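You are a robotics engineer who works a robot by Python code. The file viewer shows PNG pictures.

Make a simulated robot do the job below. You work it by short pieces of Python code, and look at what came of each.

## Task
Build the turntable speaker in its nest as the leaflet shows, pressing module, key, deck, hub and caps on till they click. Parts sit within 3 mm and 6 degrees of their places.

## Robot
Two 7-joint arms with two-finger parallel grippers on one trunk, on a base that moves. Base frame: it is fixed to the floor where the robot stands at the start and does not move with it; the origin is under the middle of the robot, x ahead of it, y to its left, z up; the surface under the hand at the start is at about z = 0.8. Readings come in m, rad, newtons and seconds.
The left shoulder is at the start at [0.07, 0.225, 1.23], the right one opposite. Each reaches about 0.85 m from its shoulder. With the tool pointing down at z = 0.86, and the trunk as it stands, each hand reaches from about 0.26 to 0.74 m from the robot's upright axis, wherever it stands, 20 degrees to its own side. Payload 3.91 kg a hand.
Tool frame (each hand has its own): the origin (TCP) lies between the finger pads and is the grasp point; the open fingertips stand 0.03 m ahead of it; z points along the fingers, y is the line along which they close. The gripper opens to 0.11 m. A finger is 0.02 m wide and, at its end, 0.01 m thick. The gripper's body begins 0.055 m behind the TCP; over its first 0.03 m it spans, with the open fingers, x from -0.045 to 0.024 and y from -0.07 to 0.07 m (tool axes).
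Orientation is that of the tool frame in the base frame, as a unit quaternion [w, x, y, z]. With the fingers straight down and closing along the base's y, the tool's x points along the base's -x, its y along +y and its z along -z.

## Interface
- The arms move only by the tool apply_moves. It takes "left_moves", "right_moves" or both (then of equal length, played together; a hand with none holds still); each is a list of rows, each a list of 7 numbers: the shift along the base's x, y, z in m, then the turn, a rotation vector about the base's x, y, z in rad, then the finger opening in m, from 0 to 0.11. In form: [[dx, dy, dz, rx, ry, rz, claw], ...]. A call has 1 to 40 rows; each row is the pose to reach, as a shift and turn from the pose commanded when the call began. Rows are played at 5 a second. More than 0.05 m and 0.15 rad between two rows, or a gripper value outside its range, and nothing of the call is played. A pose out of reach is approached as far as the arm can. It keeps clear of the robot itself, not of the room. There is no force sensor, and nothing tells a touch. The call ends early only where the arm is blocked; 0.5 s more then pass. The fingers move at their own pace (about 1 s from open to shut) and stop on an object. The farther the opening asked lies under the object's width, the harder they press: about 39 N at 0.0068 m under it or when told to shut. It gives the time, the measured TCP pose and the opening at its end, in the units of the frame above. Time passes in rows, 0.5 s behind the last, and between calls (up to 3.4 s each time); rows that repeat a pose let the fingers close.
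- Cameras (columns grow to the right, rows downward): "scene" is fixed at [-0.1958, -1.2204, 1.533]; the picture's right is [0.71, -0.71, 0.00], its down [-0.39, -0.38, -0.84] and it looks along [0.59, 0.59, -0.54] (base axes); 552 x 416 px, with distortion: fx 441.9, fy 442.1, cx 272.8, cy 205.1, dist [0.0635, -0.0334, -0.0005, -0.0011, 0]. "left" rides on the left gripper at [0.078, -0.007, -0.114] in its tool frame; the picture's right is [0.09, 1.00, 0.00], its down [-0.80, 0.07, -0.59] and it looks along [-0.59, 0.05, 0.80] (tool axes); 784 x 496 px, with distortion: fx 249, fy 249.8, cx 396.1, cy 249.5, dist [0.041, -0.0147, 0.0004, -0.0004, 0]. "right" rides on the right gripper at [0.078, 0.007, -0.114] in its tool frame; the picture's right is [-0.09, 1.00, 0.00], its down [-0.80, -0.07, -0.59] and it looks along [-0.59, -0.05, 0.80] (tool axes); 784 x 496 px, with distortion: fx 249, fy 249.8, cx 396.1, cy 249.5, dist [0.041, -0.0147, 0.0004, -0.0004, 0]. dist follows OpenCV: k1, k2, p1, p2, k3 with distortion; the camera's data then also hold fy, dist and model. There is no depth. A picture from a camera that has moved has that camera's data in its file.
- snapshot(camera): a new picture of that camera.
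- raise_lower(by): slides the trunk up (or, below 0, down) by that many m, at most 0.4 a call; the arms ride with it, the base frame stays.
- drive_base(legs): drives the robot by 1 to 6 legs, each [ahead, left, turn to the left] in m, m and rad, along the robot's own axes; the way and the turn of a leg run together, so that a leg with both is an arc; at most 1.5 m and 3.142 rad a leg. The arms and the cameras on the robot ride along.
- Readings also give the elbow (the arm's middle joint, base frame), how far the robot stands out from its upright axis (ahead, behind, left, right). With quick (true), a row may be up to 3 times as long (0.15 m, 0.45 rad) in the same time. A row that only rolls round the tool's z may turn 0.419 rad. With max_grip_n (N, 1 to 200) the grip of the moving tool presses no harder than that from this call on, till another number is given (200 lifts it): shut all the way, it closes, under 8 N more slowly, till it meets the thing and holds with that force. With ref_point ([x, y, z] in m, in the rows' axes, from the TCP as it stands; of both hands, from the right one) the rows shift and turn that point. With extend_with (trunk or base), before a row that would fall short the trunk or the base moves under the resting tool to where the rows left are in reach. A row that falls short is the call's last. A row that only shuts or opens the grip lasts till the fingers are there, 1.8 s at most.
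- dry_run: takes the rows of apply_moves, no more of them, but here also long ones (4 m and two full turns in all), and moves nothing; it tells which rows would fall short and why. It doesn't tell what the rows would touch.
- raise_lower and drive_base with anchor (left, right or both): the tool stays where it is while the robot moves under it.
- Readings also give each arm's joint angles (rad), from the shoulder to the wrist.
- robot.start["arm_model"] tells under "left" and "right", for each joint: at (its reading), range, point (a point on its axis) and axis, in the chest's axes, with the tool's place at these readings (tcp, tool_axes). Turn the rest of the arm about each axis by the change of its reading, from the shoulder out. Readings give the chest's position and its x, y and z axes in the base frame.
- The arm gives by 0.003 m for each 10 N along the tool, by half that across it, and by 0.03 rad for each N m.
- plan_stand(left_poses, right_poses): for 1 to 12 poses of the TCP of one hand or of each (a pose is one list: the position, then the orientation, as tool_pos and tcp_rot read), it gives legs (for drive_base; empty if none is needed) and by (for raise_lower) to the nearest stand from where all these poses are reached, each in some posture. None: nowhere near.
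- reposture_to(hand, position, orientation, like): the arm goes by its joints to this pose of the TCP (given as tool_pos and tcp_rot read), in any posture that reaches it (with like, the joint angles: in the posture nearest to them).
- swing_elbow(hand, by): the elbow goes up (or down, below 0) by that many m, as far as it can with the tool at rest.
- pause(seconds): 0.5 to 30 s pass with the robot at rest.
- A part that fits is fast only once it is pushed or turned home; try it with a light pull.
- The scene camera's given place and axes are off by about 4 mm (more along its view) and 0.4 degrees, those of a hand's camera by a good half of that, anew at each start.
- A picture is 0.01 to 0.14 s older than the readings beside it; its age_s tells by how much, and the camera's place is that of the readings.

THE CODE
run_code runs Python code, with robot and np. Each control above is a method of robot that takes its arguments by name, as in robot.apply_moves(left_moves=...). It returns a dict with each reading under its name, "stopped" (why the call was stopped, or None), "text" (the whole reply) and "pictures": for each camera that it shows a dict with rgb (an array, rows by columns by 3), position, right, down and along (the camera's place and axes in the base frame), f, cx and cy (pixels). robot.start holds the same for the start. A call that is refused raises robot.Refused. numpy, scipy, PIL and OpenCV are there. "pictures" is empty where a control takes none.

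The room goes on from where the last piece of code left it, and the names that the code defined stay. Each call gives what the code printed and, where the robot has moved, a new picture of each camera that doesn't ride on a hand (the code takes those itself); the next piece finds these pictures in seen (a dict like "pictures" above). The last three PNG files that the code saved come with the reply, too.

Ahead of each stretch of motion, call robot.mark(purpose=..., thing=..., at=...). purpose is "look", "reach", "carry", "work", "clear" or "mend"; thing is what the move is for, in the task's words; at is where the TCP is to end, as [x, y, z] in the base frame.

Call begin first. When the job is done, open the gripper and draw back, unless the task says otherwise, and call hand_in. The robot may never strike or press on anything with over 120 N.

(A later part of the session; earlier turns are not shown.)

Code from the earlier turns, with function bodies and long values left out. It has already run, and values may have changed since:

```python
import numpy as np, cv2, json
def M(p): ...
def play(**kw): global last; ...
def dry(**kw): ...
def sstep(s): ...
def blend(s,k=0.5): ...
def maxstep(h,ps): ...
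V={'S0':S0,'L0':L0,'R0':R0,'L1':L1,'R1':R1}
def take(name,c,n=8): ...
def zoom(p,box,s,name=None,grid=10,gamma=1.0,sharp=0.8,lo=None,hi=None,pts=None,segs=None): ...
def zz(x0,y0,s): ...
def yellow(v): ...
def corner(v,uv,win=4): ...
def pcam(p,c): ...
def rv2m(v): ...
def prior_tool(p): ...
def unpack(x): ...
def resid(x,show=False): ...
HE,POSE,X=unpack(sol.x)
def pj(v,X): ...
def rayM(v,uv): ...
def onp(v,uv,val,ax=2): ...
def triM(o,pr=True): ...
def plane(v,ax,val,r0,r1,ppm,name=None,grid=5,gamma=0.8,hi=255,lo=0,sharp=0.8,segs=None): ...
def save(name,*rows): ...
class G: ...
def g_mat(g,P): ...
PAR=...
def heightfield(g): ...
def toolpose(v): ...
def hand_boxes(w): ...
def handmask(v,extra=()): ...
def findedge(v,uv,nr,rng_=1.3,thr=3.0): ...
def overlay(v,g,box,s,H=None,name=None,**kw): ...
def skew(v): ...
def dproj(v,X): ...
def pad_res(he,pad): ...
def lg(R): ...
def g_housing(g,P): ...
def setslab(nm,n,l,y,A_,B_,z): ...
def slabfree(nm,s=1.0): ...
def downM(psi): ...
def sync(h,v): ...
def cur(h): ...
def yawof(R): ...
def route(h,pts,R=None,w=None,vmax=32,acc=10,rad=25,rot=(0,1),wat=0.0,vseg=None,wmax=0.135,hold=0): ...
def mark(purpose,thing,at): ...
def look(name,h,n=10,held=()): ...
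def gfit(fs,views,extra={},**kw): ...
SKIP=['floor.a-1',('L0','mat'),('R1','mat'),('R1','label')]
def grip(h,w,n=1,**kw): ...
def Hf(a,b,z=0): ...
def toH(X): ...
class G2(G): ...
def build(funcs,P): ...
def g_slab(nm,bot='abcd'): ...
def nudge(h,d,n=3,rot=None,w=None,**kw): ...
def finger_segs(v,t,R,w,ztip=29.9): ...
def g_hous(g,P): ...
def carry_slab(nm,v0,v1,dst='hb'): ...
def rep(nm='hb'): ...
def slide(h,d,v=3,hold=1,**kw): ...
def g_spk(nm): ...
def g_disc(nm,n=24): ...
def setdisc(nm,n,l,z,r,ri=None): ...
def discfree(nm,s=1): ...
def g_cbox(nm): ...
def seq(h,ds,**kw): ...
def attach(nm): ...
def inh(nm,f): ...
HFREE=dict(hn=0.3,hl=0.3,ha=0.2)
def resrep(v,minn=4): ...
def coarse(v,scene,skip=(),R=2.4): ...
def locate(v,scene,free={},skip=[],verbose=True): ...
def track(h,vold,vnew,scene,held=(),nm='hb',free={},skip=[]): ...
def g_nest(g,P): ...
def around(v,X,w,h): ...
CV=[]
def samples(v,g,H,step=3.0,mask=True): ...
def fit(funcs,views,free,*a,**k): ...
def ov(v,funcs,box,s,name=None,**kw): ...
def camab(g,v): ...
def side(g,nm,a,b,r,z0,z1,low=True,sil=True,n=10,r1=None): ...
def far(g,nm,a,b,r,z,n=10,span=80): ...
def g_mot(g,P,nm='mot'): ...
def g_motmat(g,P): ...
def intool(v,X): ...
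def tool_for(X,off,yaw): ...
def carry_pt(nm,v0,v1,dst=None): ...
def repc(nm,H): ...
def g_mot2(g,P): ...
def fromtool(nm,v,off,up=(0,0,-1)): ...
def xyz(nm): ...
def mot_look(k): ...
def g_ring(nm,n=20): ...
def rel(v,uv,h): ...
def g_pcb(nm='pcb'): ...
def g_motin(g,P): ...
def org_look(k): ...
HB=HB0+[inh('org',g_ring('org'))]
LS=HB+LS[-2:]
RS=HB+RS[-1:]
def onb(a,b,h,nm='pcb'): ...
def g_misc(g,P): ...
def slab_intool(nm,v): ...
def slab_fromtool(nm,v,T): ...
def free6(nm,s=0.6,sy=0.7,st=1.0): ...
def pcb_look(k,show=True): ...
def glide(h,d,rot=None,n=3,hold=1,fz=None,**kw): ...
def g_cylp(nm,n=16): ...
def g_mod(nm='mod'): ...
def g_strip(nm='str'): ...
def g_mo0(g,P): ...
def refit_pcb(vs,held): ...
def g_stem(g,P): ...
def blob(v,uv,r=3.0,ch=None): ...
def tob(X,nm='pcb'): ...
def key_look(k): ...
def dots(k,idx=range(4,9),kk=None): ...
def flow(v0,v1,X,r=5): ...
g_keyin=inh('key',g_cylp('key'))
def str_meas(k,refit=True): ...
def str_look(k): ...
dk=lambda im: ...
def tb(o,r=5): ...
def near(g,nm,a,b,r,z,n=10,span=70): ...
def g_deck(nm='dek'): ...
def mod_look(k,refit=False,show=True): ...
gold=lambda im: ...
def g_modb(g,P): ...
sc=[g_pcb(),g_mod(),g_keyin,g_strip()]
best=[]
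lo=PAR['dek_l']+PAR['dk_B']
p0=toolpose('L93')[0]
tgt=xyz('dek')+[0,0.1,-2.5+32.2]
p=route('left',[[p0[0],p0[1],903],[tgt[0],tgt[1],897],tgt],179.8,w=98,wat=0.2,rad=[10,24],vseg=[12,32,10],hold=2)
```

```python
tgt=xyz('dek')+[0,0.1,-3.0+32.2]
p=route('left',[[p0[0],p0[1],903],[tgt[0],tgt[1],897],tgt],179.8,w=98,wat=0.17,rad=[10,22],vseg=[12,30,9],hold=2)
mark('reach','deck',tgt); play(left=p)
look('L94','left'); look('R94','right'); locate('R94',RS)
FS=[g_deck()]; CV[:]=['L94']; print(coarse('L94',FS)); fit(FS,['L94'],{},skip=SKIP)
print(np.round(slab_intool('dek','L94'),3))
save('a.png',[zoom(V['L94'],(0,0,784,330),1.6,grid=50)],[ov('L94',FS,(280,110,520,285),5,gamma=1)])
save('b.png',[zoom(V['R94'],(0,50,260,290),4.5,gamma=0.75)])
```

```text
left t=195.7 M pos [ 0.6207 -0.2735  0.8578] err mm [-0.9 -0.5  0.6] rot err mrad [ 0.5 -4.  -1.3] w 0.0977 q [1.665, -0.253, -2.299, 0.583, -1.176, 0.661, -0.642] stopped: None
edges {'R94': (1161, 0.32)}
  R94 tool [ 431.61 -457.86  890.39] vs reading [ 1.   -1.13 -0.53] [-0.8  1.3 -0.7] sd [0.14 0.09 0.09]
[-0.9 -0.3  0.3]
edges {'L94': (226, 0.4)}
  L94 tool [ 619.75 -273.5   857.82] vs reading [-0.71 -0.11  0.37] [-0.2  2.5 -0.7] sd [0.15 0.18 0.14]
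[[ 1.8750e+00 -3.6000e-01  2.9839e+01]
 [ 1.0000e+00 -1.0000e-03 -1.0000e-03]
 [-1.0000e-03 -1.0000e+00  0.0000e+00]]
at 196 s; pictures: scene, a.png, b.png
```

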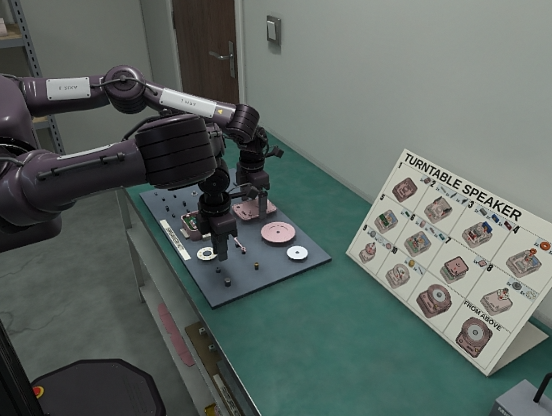

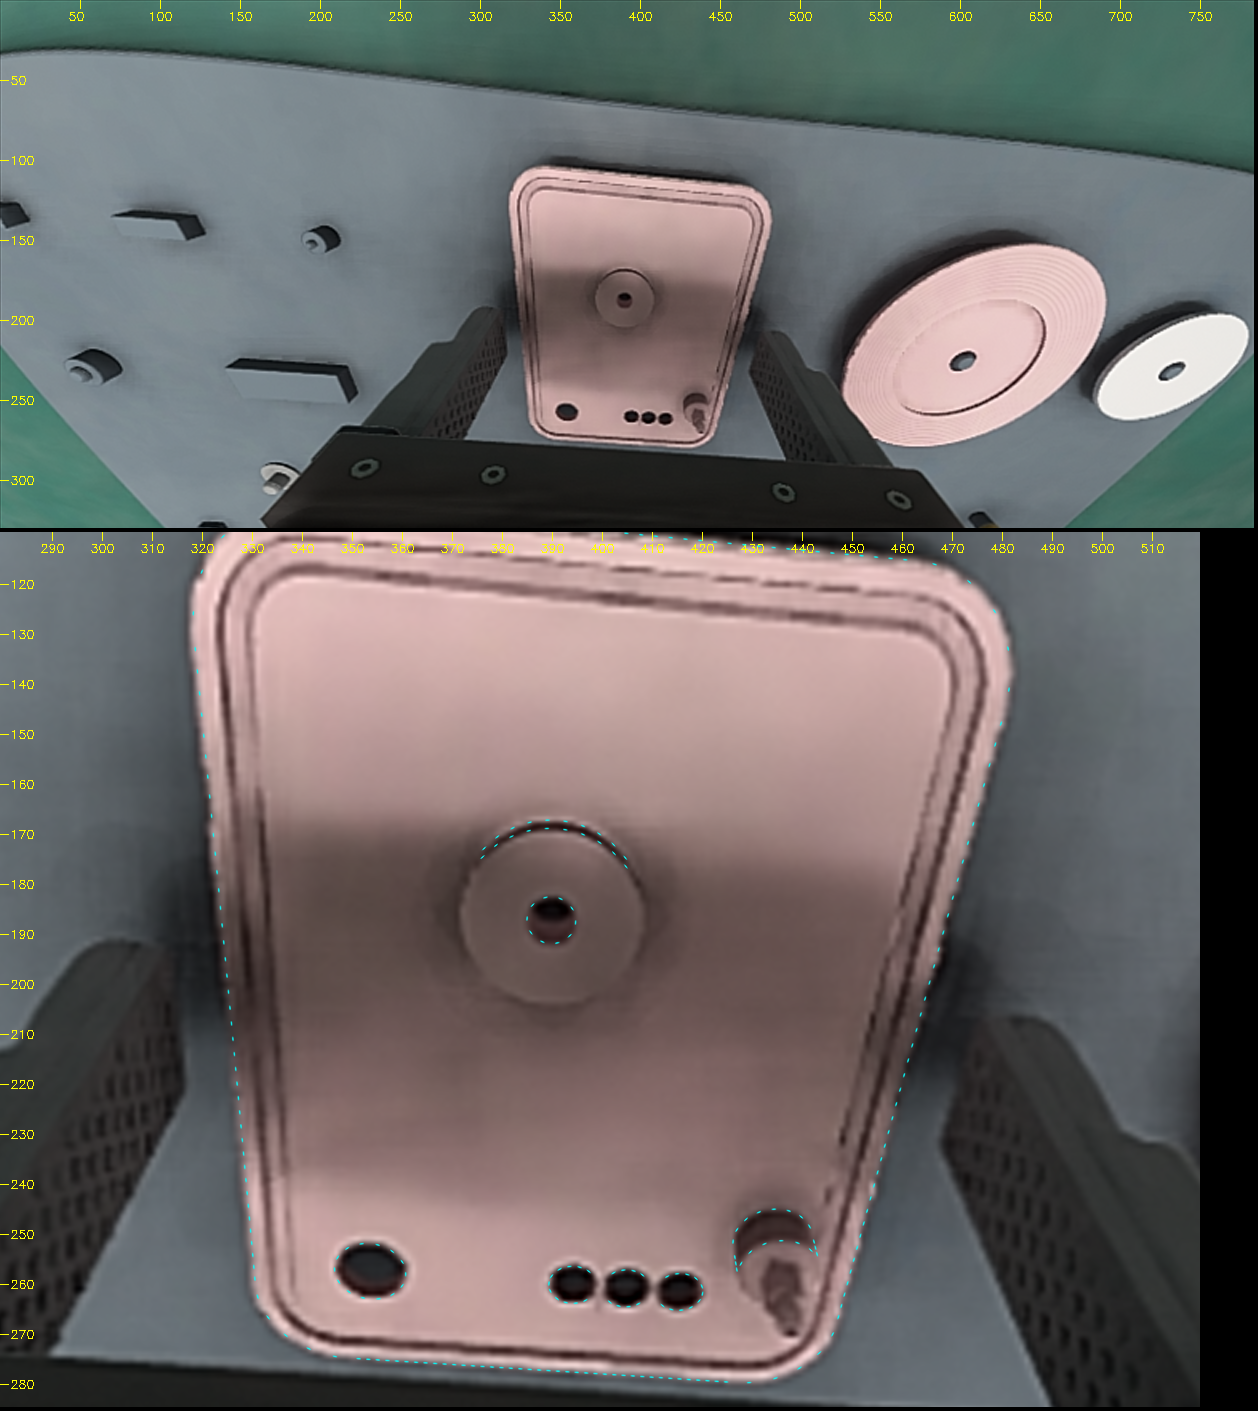

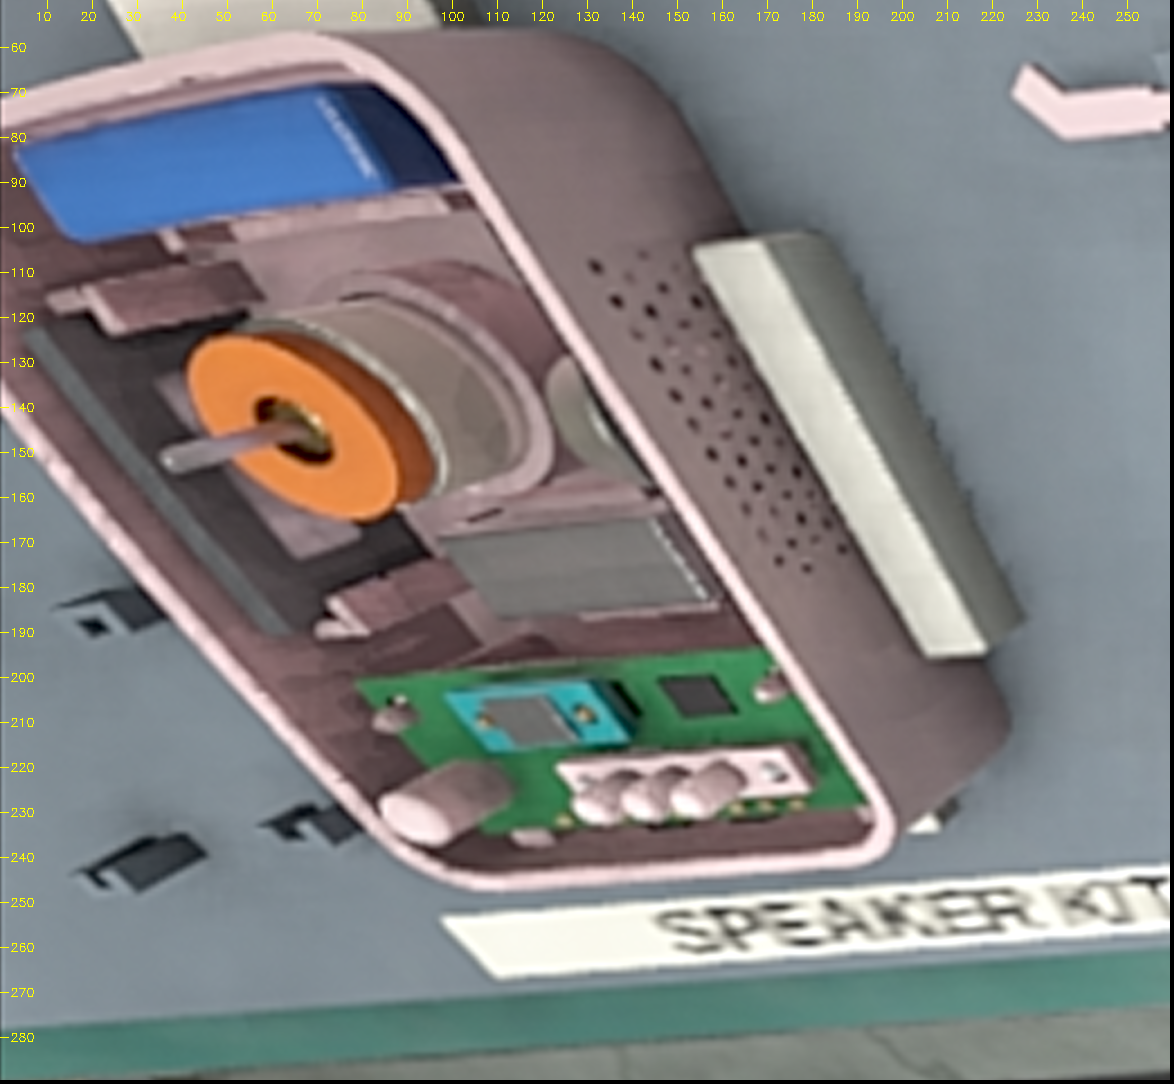

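```python
nudge('left',[1.0,0.3,-0.6],3)
look('L95','left'); CV[:]=['L95']; coarse('L95',FS); fit(FS,['L95'],{},skip=SKIP)
print(np.round(slab_intool('dek','L95'),3))
fit([g_cylp('key')],['R94'],{'key_n':0.4,'key_l':0.25,'key_z':0.5},pose_free=[],occl=False); repc('key',10.75)
fit([g_mod()],['R94','L93'],{'mod_n':0.4,'mod_l':0.4,'mod_z':0.5,'mod_y':0.5},pose_free=[]); print(np.round(toH(xyz('mod')),2))
fit([g_strip()],['R94','L93'],{'str_n':0.4,'str_l':0.4,'str_z':0.5,'str_y':0.5},pose_free=[],skip=['str_hole']); print(np.round(toH(xyz('str')),2))
PAR.update(mot_ta=0,mot_tb=0); fit([g_mot],['R94'],{'mot_n':0.5,'mot_l':0.5,'mot_z':0.2},pose_free=[],occl=HB,skip=['mot_bush','mot_top']); repc('mot',26.2)
save('a.png',[ov('R94',[g_mot,g_cylp('key'),g_mod(),g_strip()],(20,105,200,250),6.3,gamma=0.75)])
```

```text
left t=196.4 M pos [ 0.6209 -0.2731  0.8579] err mm [-1.7 -0.4  1.3] rot err mrad [ 0.3 -2.  -1.3] w 0.0977 q [1.662, -0.257, -2.306, 0.574, -1.175, 0.668, -0.646] stopped: None
edges {'L95': (225, 0.36)}
  L95 tool [ 620.53 -273.03  856.9 ] vs reading [ 0.04 -0.48 -1.02] [-0.5  2.2 -0.7] sd [0.14 0.18 0.14]
[[ 1.1390e+00  1.1500e-01  2.8917e+01]
 [ 1.0000e+00 -1.0000e-03 -2.0000e-03]
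 [-1.0000e-03 -1.0000e+00  0.0000e+00]]
edges {'R94': (33, 0.45)}
key_n=431.08(0.10)  key_l=-246.25(0.23)  key_z=850.97(0.18)
top [-38.69  25.87 850.97] bottom [-38.69  25.87 840.22] ta 0.00 tb 0.00
edges {'R94': (59, 0.4), 'L93': (53, 0.43)}
mod_n=442.72(0.06)  mod_l=-268.11(0.09)  mod_z=843.18(0.09)  mod_y=-0.15(0.32)
[-26.89   4.1  843.18]
edges {'R94': (67, 0.29), 'L93': (34, 0.41)}
str_n=430.45(0.06)  str_l=-283.09(0.08)  str_z=843.41(0.09)  str_y=-0.20(0.27)
[-39.03 -10.97 843.41]
edges {'R94': (48, 0.45)}
mot_n=485.93(0.05)  mot_l=-268.89(0.21)  mot_z=839.96(0.18)
top [ 16.34   3.65 839.96] bottom [ 16.34   3.65 813.76] ta 0.00 tb 0.00
at 196 s; pictures: scene, a.png
```

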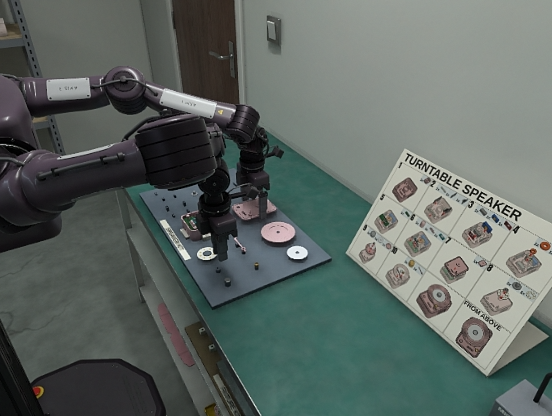

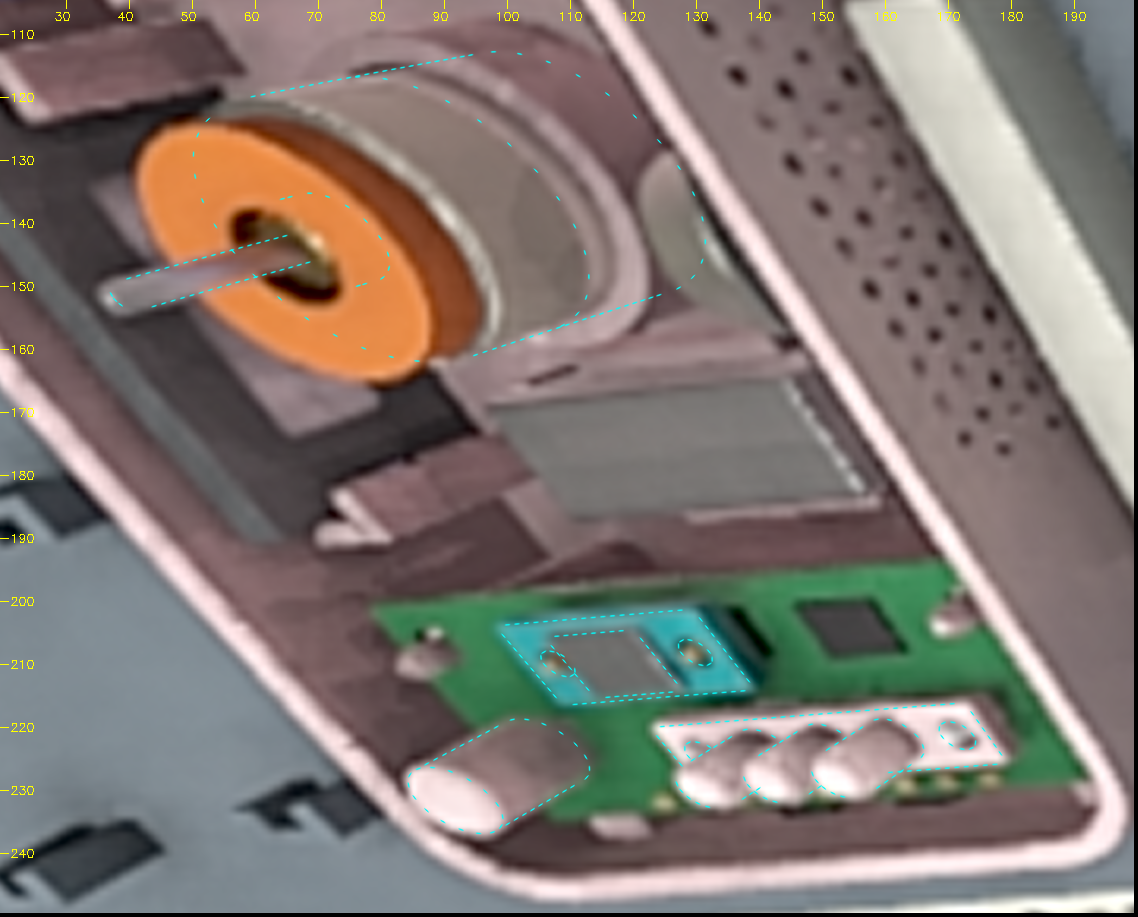

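```python
attach('key');attach('mod');attach('str');attach('mot')
grip('left',70,max_grip_n=35)
look('L96','left'); CV[:]=['L96']; coarse('L96',FS); fit(FS,['L96'],{},skip=SKIP)
DEKT=slab_intool('dek','L96'); print(np.round(DEKT,3)); DEK0={k:PAR[k] for k in PAR if k.startswith('dek_')}
save('a.png',[ov('L96',FS,(290,95,510,285),5,gamma=1)])
```

```text
left t=197.5 M pos [ 0.6188 -0.2736  0.8574] err mm [-3.8 -0.9  0.8] rot err mrad [-1.7 -2.2 -5.3] w 0.0839 q [1.663, -0.251, -2.297, 0.585, -1.176, 0.656, -0.644] stopped: None
edges {'L96': (198, 0.4)}
  L96 tool [ 619.82 -272.94  857.02] vs reading [-0.07  0.45 -0.32] [0.  2.6 1. ] sd [0.14 0.18 0.14]
[[ 1.8380e+00  1.5400e-01  2.9038e+01]
 [ 1.0000e+00 -3.0000e-03 -2.0000e-03]
 [-3.0000e-03 -1.0000e+00 -1.0000e-03]]
at 198 s; pictures: scene, a.png
```

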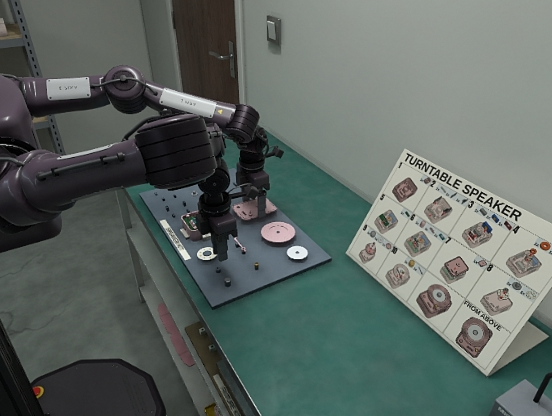

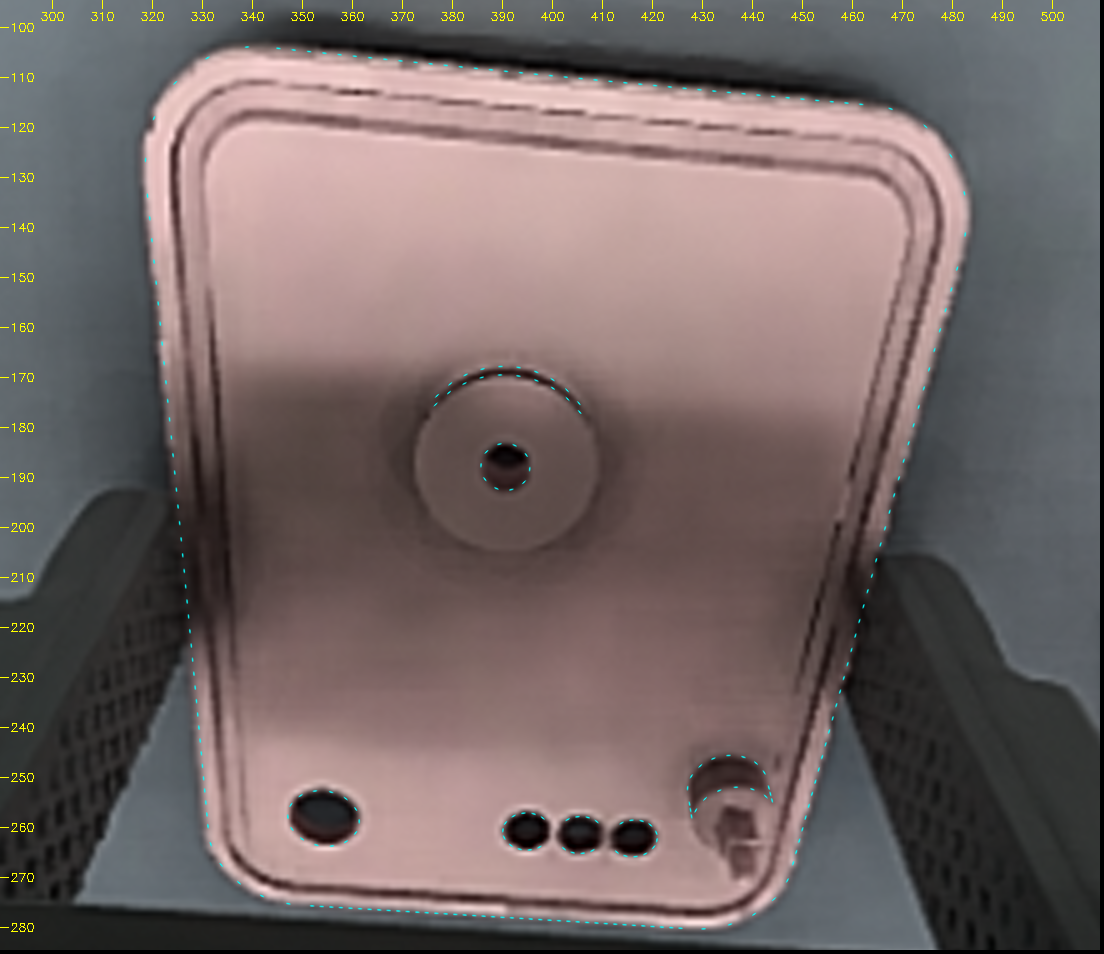

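```python
def rot_for(T,yawdeg):
    # tool rotation that puts the held slab's axes at yaw and level
    y=np.radians(yawdeg); A=np.array([[np.cos(y),np.sin(y),0],[-np.sin(y),np.cos(y),0],[0,0,1]]).T
    B=np.array([T[1],T[2],np.cross(T[1],T[2])]).T; U,_,Vt=np.linalg.svd(A@B.T); return U@Vt
Rt=rot_for(DEKT,PAR['ha']); print(lg(Rt@downM(180).T))
tgt=tool_for(Hf(0,0,865.8),DEKT[0],Rt); print(tgt)
p0=cur('left')[0]
mark('carry','deck',tgt-[0,0,16.5])
p=route('left',[[p0[0]-2,p0[1],904],[tgt[0],tgt[1],904],tgt],Rt,rad=[28,6],vseg=[13,28,6],acc=8,hold=2)
play(left=p)
ALLS=LS+RS[-1:]
def deck_look(k,refit=True):
    L,R='L%d'%k,'R%d'%k; held=[(-55,59,-43.5,43.5,28,36.5)]
    look(L,'left',held=held); locate(L,ALLS,HFREE if False else {}); V[L]['held']=()
    look(R,'right'); slab_fromtool('dek',L,DEKT)
    t,Rr=toolpose(L); V[R]['others']=V[R]['others']
    sc=RS+[g_deck()]
    fit(sc,[R],{},skip=SKIP+['dek','bar_v','port'],rngs=(1.5,1.2,1))
    PAR['dek_H']=6.7; rep('dek')
    if refit:
        fit([g_deck()],[L,R],free6('dek',0.5,0.3,0.4),pose_free=[],thr=2.5); rep('dek'); print(np.round(slab_intool('dek',L),3))
    save('a.png',[ov(L,ALLS+[g_deck()],(270,50,530,285),4.3,gamma=1)])
    save('b.png',[ov(R,sc,(0,30,250,290),4.3,gamma=1)])
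deck_look(97)
```

```text
[-0.00116169  0.0019149  -0.01085826]
[ 467.78905717 -272.21367792  894.84096992]
left t=201.2 M pos [ 0.4664 -0.2701  0.8949] err mm [-1.3  2.1  0.1] rot err mrad [-5.1 -0.7 -6.1] w 0.0839 q [1.827, 0.178, -1.932, 1.588, -1.244, 0.243, -0.187] stopped: None
edges {'L97': (198, 0.15)}
  L97 tool [ 467.18 -272.01  894.19] vs reading [ 0.55 -1.33 -1.06] [ 1.4 -1.5  0.8] sd [0.17 0.1  0.09]
edges {'R97': (298, 0.19)}
  R97 tool [ 431.55 -458.03  890.2 ] vs reading [ 0.98 -1.09 -0.66] [-0.7  0.5 -0. ] sd [0.18 0.15 0.12]
top [-5.8000e-01  1.0000e-01  8.6515e+02] bottom [-5.7000e-01  8.0000e-02  8.5845e+02] yaw rel -0.22 ta 0.06 tb -0.18
edges {'L97': (120, 0.48), 'R97': (46, 0.65)}
dek_n=468.78(0.04)  dek_l=-272.40(0.04)  dek_z=864.62(0.08)  dek_y=-0.75(0.08)  dek_ta=0.49(0.12)  dek_tb=-0.16(0.14)
top [-7.9000e-01  1.0000e-02  8.6462e+02] bottom [-7.3000e-01 -0.0000e+00  8.5792e+02] yaw rel -0.31 ta 0.49 tb -0.16
[[ 1.6260e+00  2.3900e-01  2.9577e+01]
 [ 1.0000e+00 -2.0000e-03 -9.0000e-03]
 [-2.0000e-03 -1.0000e+00 -2.0000e-03]]
at 201 s; pictures: scene, a.png, b.png
```

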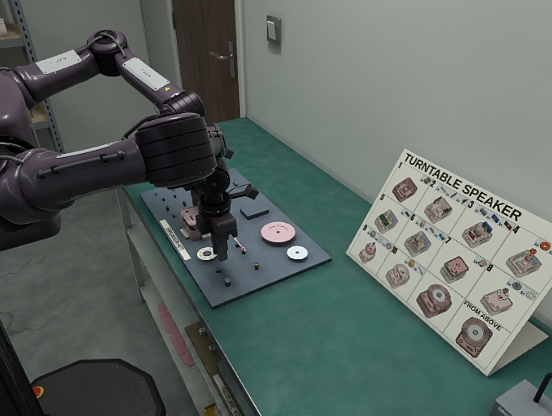

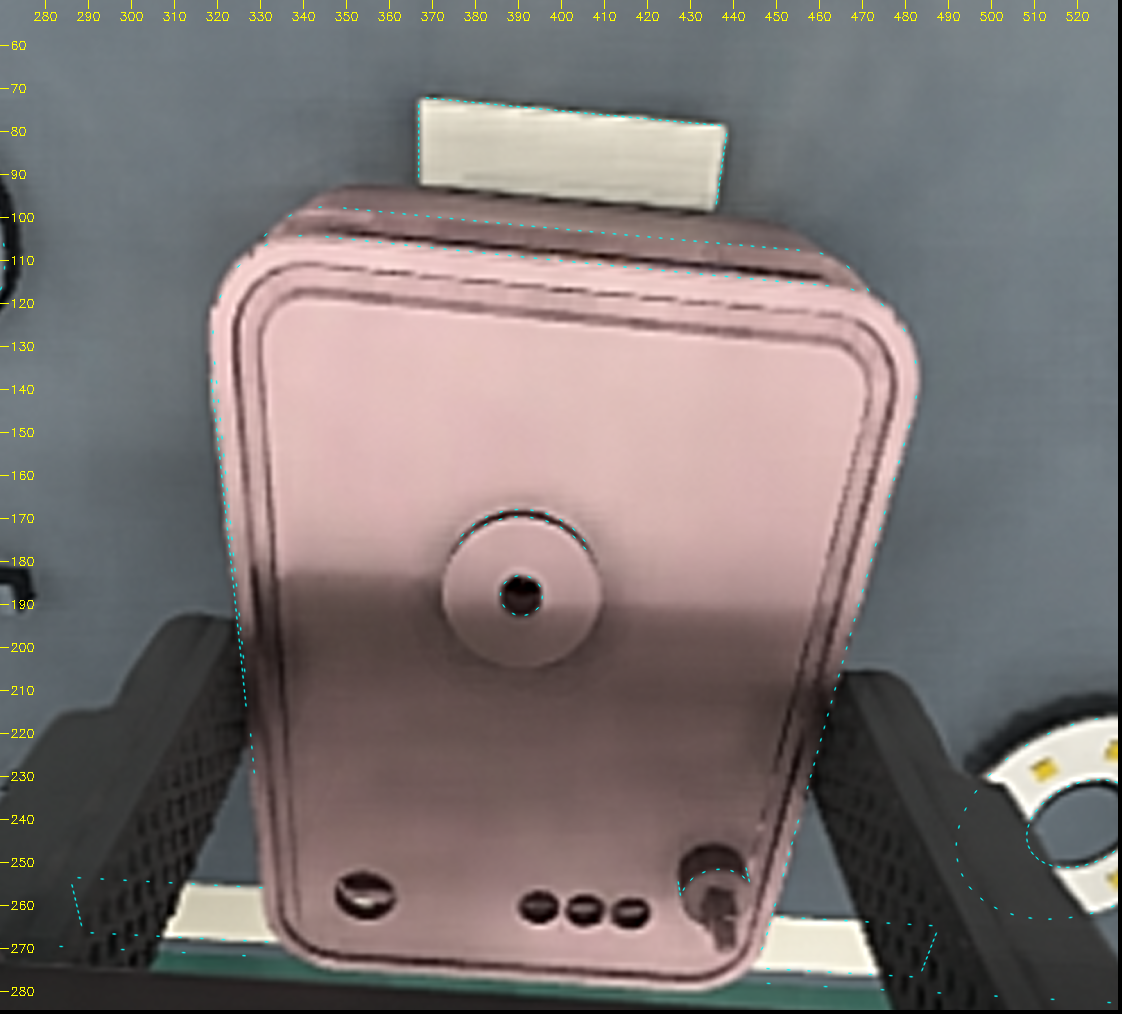

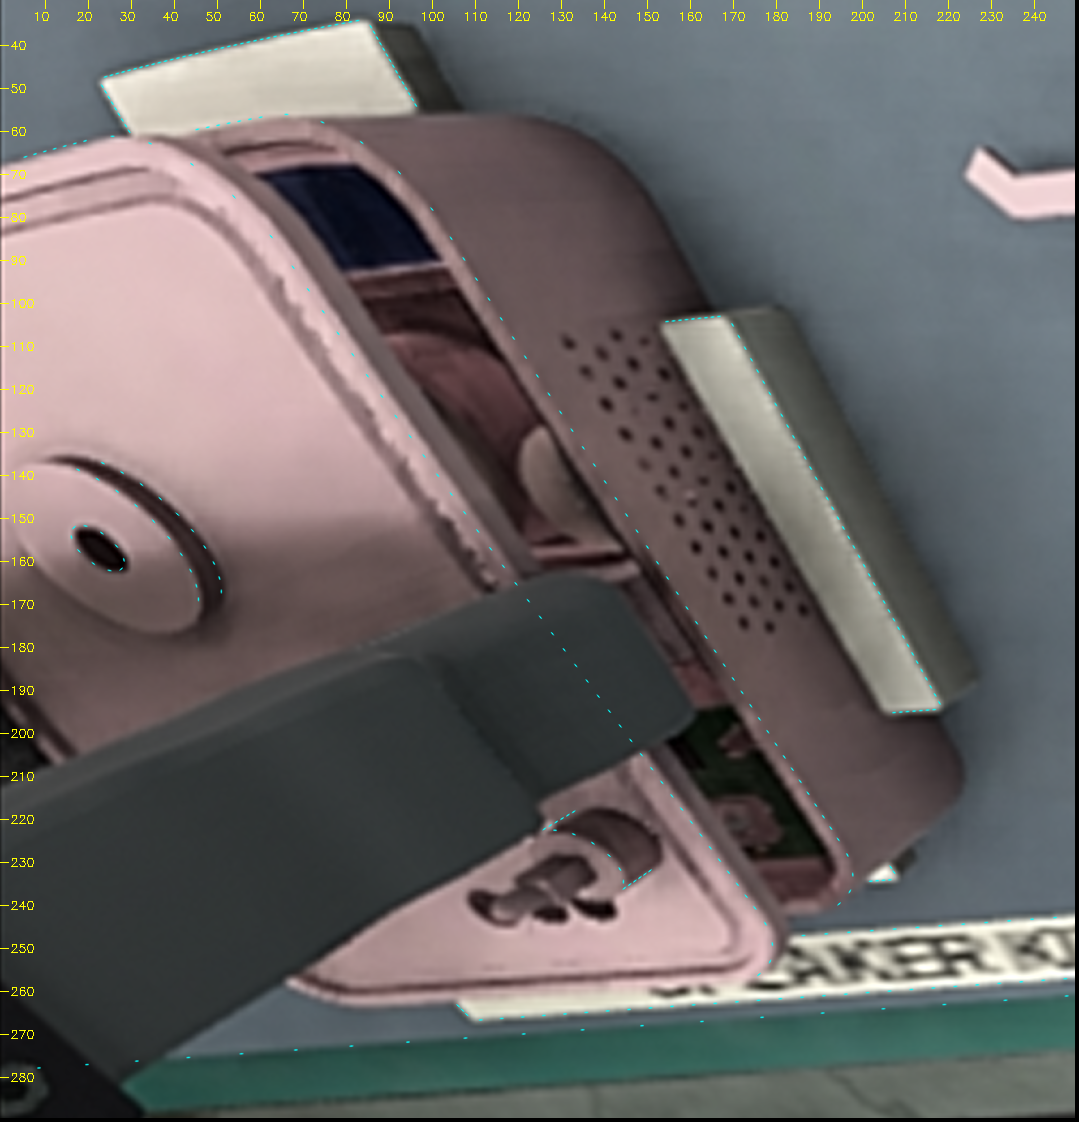

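```python
def deck_fit(k):
    L,R='L%d'%k,'R%d'%k
    fit([g_deck()],[L,R],free6('dek',0.5,0.3,0.4),pose_free=[],thr=2.5,occl=False,skip=[(R,'dek_kh'),(R,'dek_sh'),(R,'dek_out.b+1')],rngs=(1.5,1.1,0.9)); rep('dek'); print(np.round(slab_intool('dek',L),3))
    print('centre hole',np.round(toH(onb(PAR['dk_ba'],PAR['dk_bb'],-3.9,'dek')),2),'key hole',np.round(toH(onb(PAR['dk_ka'],PAR['dk_kb'],-3.9,'dek')),2),'strip',np.round(toH(onb(PAR['dk_sa'],PAR['dk_sb'],-3.9,'dek')),2))
deck_fit(97); resrep('L97',3); resrep('R97',3)
def ovn(v,funcs,box,s,**kw):
    CV[:]=[v]; g=build(funcs,PAR); idx,ts,uv,nr=samples(v,g,None,step=1.5,mask=False); tg=np.c_[nr[:,1],-nr[:,0]]
    return zoom(V[v],box,s,None,segs=[np.array([a-0.35*t,a+0.35*t]) for a,t in zip(uv,tg)],**kw)
save('a.png',[ovn('R97',[g_deck()],(0,50,200,270),5.3)])
```

```text
edges {'L97': (159, 0.24), 'R97': (96, 0.26)}
dek_n=468.61(0.03)  dek_l=-272.46(0.03)  dek_z=864.52(0.05)  dek_y=-0.82(0.06)  dek_ta=0.25(0.07)  dek_tb=-0.03(0.10)
top [-9.6000e-01 -5.0000e-02  8.6452e+02] bottom [-9.3000e-01 -5.0000e-02  8.5782e+02] yaw rel -0.38 ta 0.25 tb -0.03
[[ 1.4630e+00  3.0400e-01  2.9677e+01]
 [ 1.0000e+00 -0.0000e+00 -5.0000e-03]
 [-0.0000e+00 -1.0000e+00 -4.0000e-03]]
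centre hole [ 15.91   3.71 860.69] key hole [-39.52  26.1  860.43] strip [-39.72 -10.53 860.45]
dek_boss_near@L97:10/0.11 dek_bossb_near@L97:10/-0.06 dek_ch:10/0.02 dek_kh:14/0.02 dek_out.a+1:13/-0.81 dek_out.b+1:16/0.50 dek_out.b-1:27/-0.12 dek_out.c:11/-0.39 dek_post_low@L97:8/0.26 dek_post_sil@L97:4/0.09 dek_postt_near@L97:6/0.26 dek_sh:30/0.03
dek_boss_near@R97:10/-0.02 dek_bossb_near@R97:10/-0.08 dek_ch:10/0.12 dek_out.a+1:5/0.24 dek_out.a-1:26/-0.06 dek_out.b-1:13/-0.52 dek_out.c:10/0.05 dek_post_low@R97:5/0.28 dek_post_sil@R97:3/0.13 dek_postt_near@R97:4/0.02
at 201 s; pictures: a.png
```

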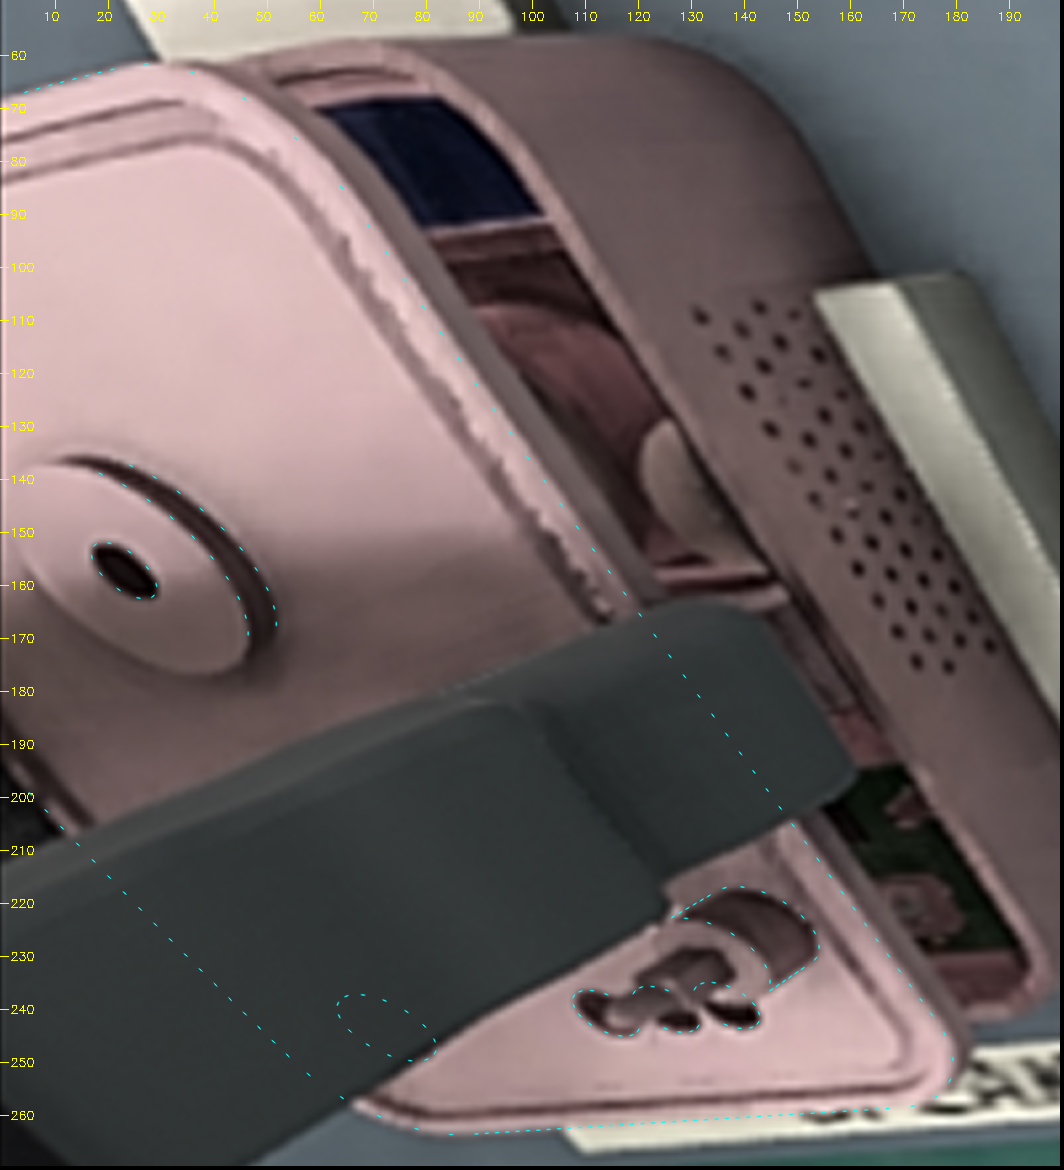

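```python
DEKT=slab_intool('dek','L97')
glide('left',[0.8,0,-7.3],[0,2.5,5],n=4,hold=2)
deck_look(98,False); deck_fit(98)
save('b.png',[ovn('R98',[g_deck()],(0,50,210,270),5.3)])
```

```text
left t=202.4 M pos [ 0.4684 -0.2709  0.8885] err mm [-0.2  1.3  1. ] rot err mrad [-3.1 -2.9 -0.9] w 0.0839 q [1.815, 0.175, -1.939, 1.578, -1.237, 0.236, -0.185] stopped: None
edges {'L98': (185, 0.15)}
  L98 tool [ 468.69 -271.37  887.99] vs reading [ 0.37 -0.2  -0.64] [ 0.9 -0.4  0.4] sd [0.16 0.1  0.09]
edges {'R98': (258, 0.17)}
  R98 tool [ 431.54 -457.95  890.33] vs reading [ 1.01 -1.1  -0.54] [-0.6 -0.6  0.5] sd [0.2  0.14 0.13]
top [5.5000e-01 6.4000e-01 8.5831e+02] bottom [5.7000e-01 6.4000e-01 8.5161e+02] yaw rel 0.11 ta 0.24 tb 0.01
edges {'L98': (193, 0.38), 'R98': (118, 0.41)}
dek_n=470.26(0.03)  dek_l=-271.77(0.03)  dek_z=858.63(0.05)  dek_y=-0.42(0.06)  dek_ta=0.16(0.06)  dek_tb=0.40(0.09)
top [6.8000e-01 6.5000e-01 8.5863e+02] bottom [7.0000e-01 7.0000e-01 8.5193e+02] yaw rel 0.02 ta 0.16 tb 0.40
[[ 1.5990e+00  2.9200e-01  2.9358e+01]
 [ 1.0000e+00  1.0000e-03 -4.0000e-03]
 [ 1.0000e-03 -1.0000e+00 -1.1000e-02]]
centre hole [ 17.51   4.56 854.8 ] key hole [-38.07  26.56 854.8 ] strip [-38.02 -10.07 854.55]
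at 202 s; pictures: scene, a.png, b.png
```

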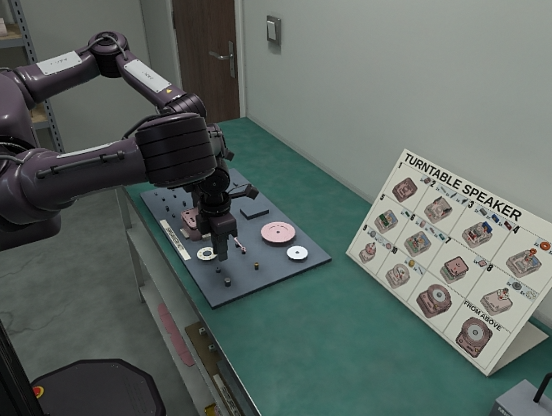

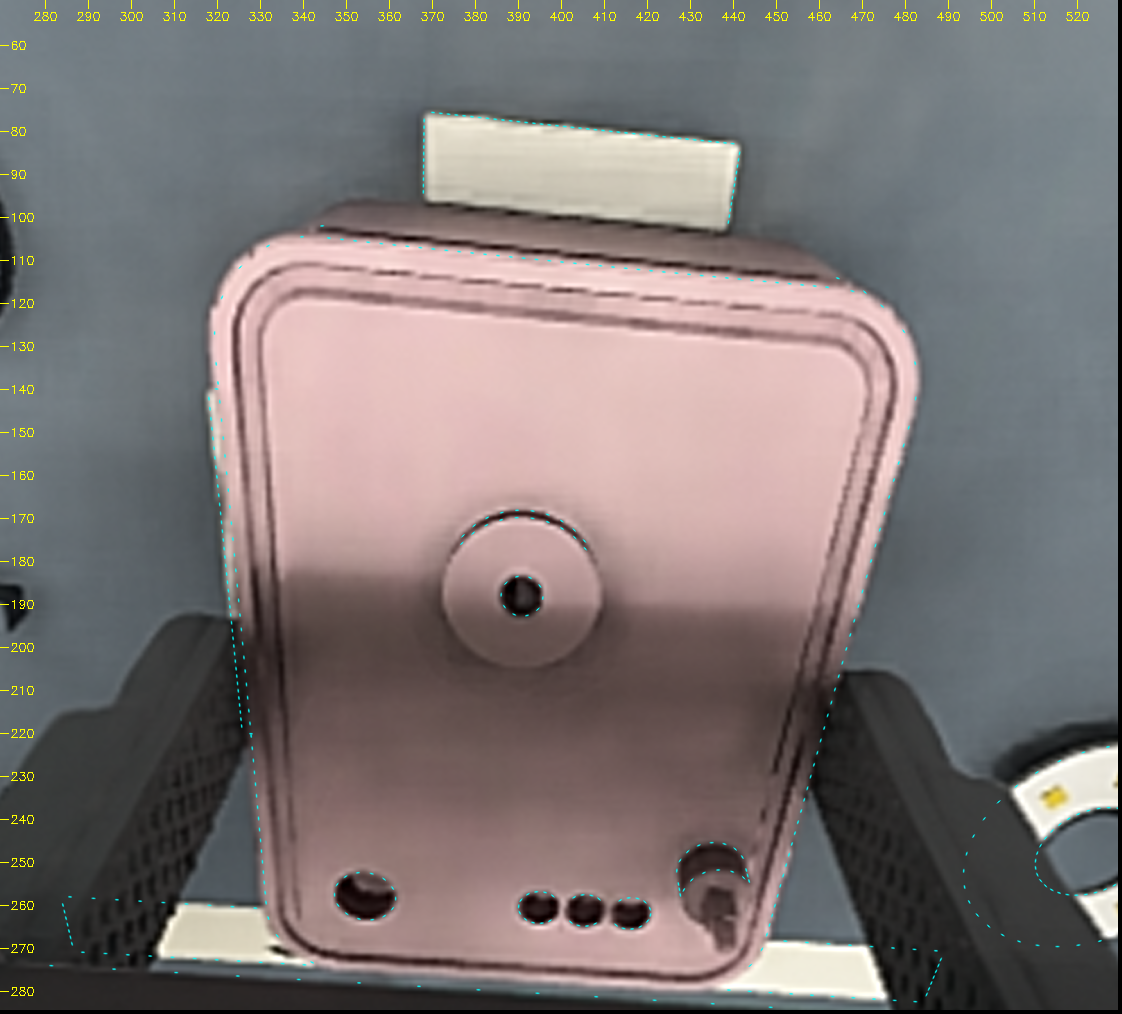

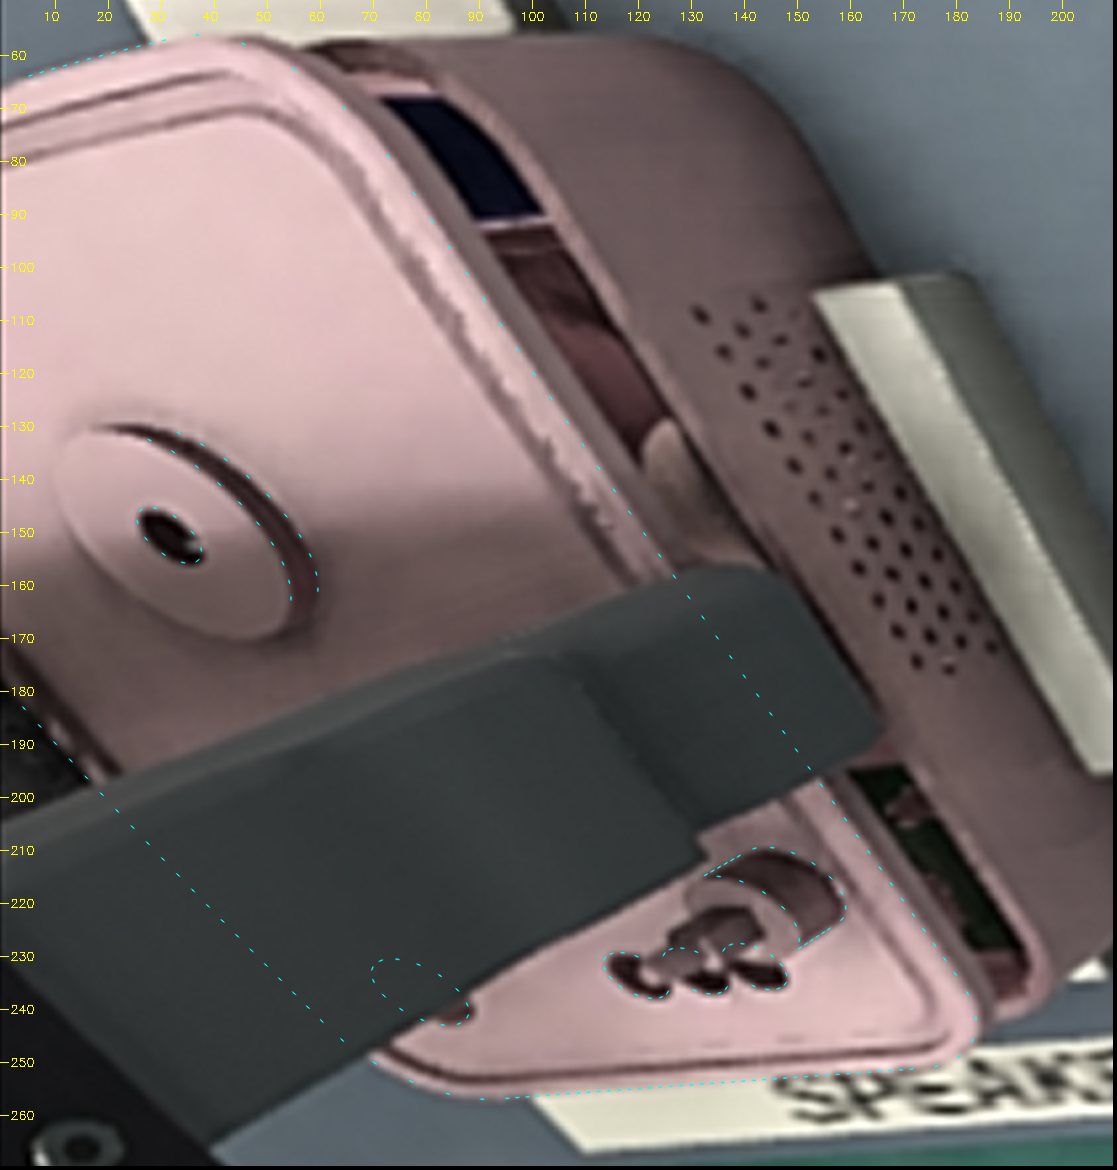

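```python
DEKT=slab_intool('dek','L98')
seq('left',[(-0.6,-0.55,-0.5),(-0.6,-0.55,-1.3),(-0.6,-0.55,-2.2),(-0.6,-0.55,-2.6),(-0.6,-0.55,-2.6)])
deck_look(99,False); deck_fit(99)
save('a.png',[ovn('R99',[g_deck()],(60,170,210,260),7)],[zoom(V['L99'],(325,235,455,285),8)])
```

```text
left t=203.5 M pos [ 0.4666 -0.2726  0.8856] err mm [-1.4  0.2  0.7] rot err mrad [-2.8 -4.9 -0.9] w 0.0839 q [1.81, 0.171, -1.941, 1.578, -1.236, 0.23, -0.182] stopped: None
edges {'L99': (189, 0.15)}
  L99 tool [ 467.64 -272.39  885.74] vs reading [ 1.13 -0.34  0.22] [ 0.9 -0.5 -0. ] sd [0.16 0.09 0.08]
edges {'R99': (283, 0.19)}
  R99 tool [ 431.43 -457.96  890.27] vs reading [ 0.89 -1.12 -0.64] [-0.6  0.3 -0.4] sd [0.18 0.14 0.11]
top [-3.5000e-01 -3.8000e-01  8.5639e+02] bottom [-3.3000e-01 -3.4000e-01  8.4969e+02] yaw rel 0.03 ta 0.18 tb 0.40
edges {'L99': (193, 0.36), 'R99': (118, 0.42)}
dek_n=469.20(0.03)  dek_l=-272.84(0.03)  dek_z=856.27(0.05)  dek_y=-0.40(0.06)  dek_ta=0.13(0.07)  dek_tb=0.38(0.10)
top [-3.7000e-01 -4.2000e-01  8.5627e+02] bottom [-3.5000e-01 -3.8000e-01  8.4957e+02] yaw rel 0.04 ta 0.13 tb 0.38
[[ 1.5860e+00  3.3000e-01  2.9475e+01]
 [ 1.0000e+00  1.0000e-03 -3.0000e-03]
 [ 1.0000e-03 -1.0000e+00 -1.0000e-02]]
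centre hole [ 16.46   3.49 852.43] key hole [-39.13  25.47 852.45] strip [-39.06 -11.16 852.21]
at 204 s; pictures: scene, b.png, a.png
```

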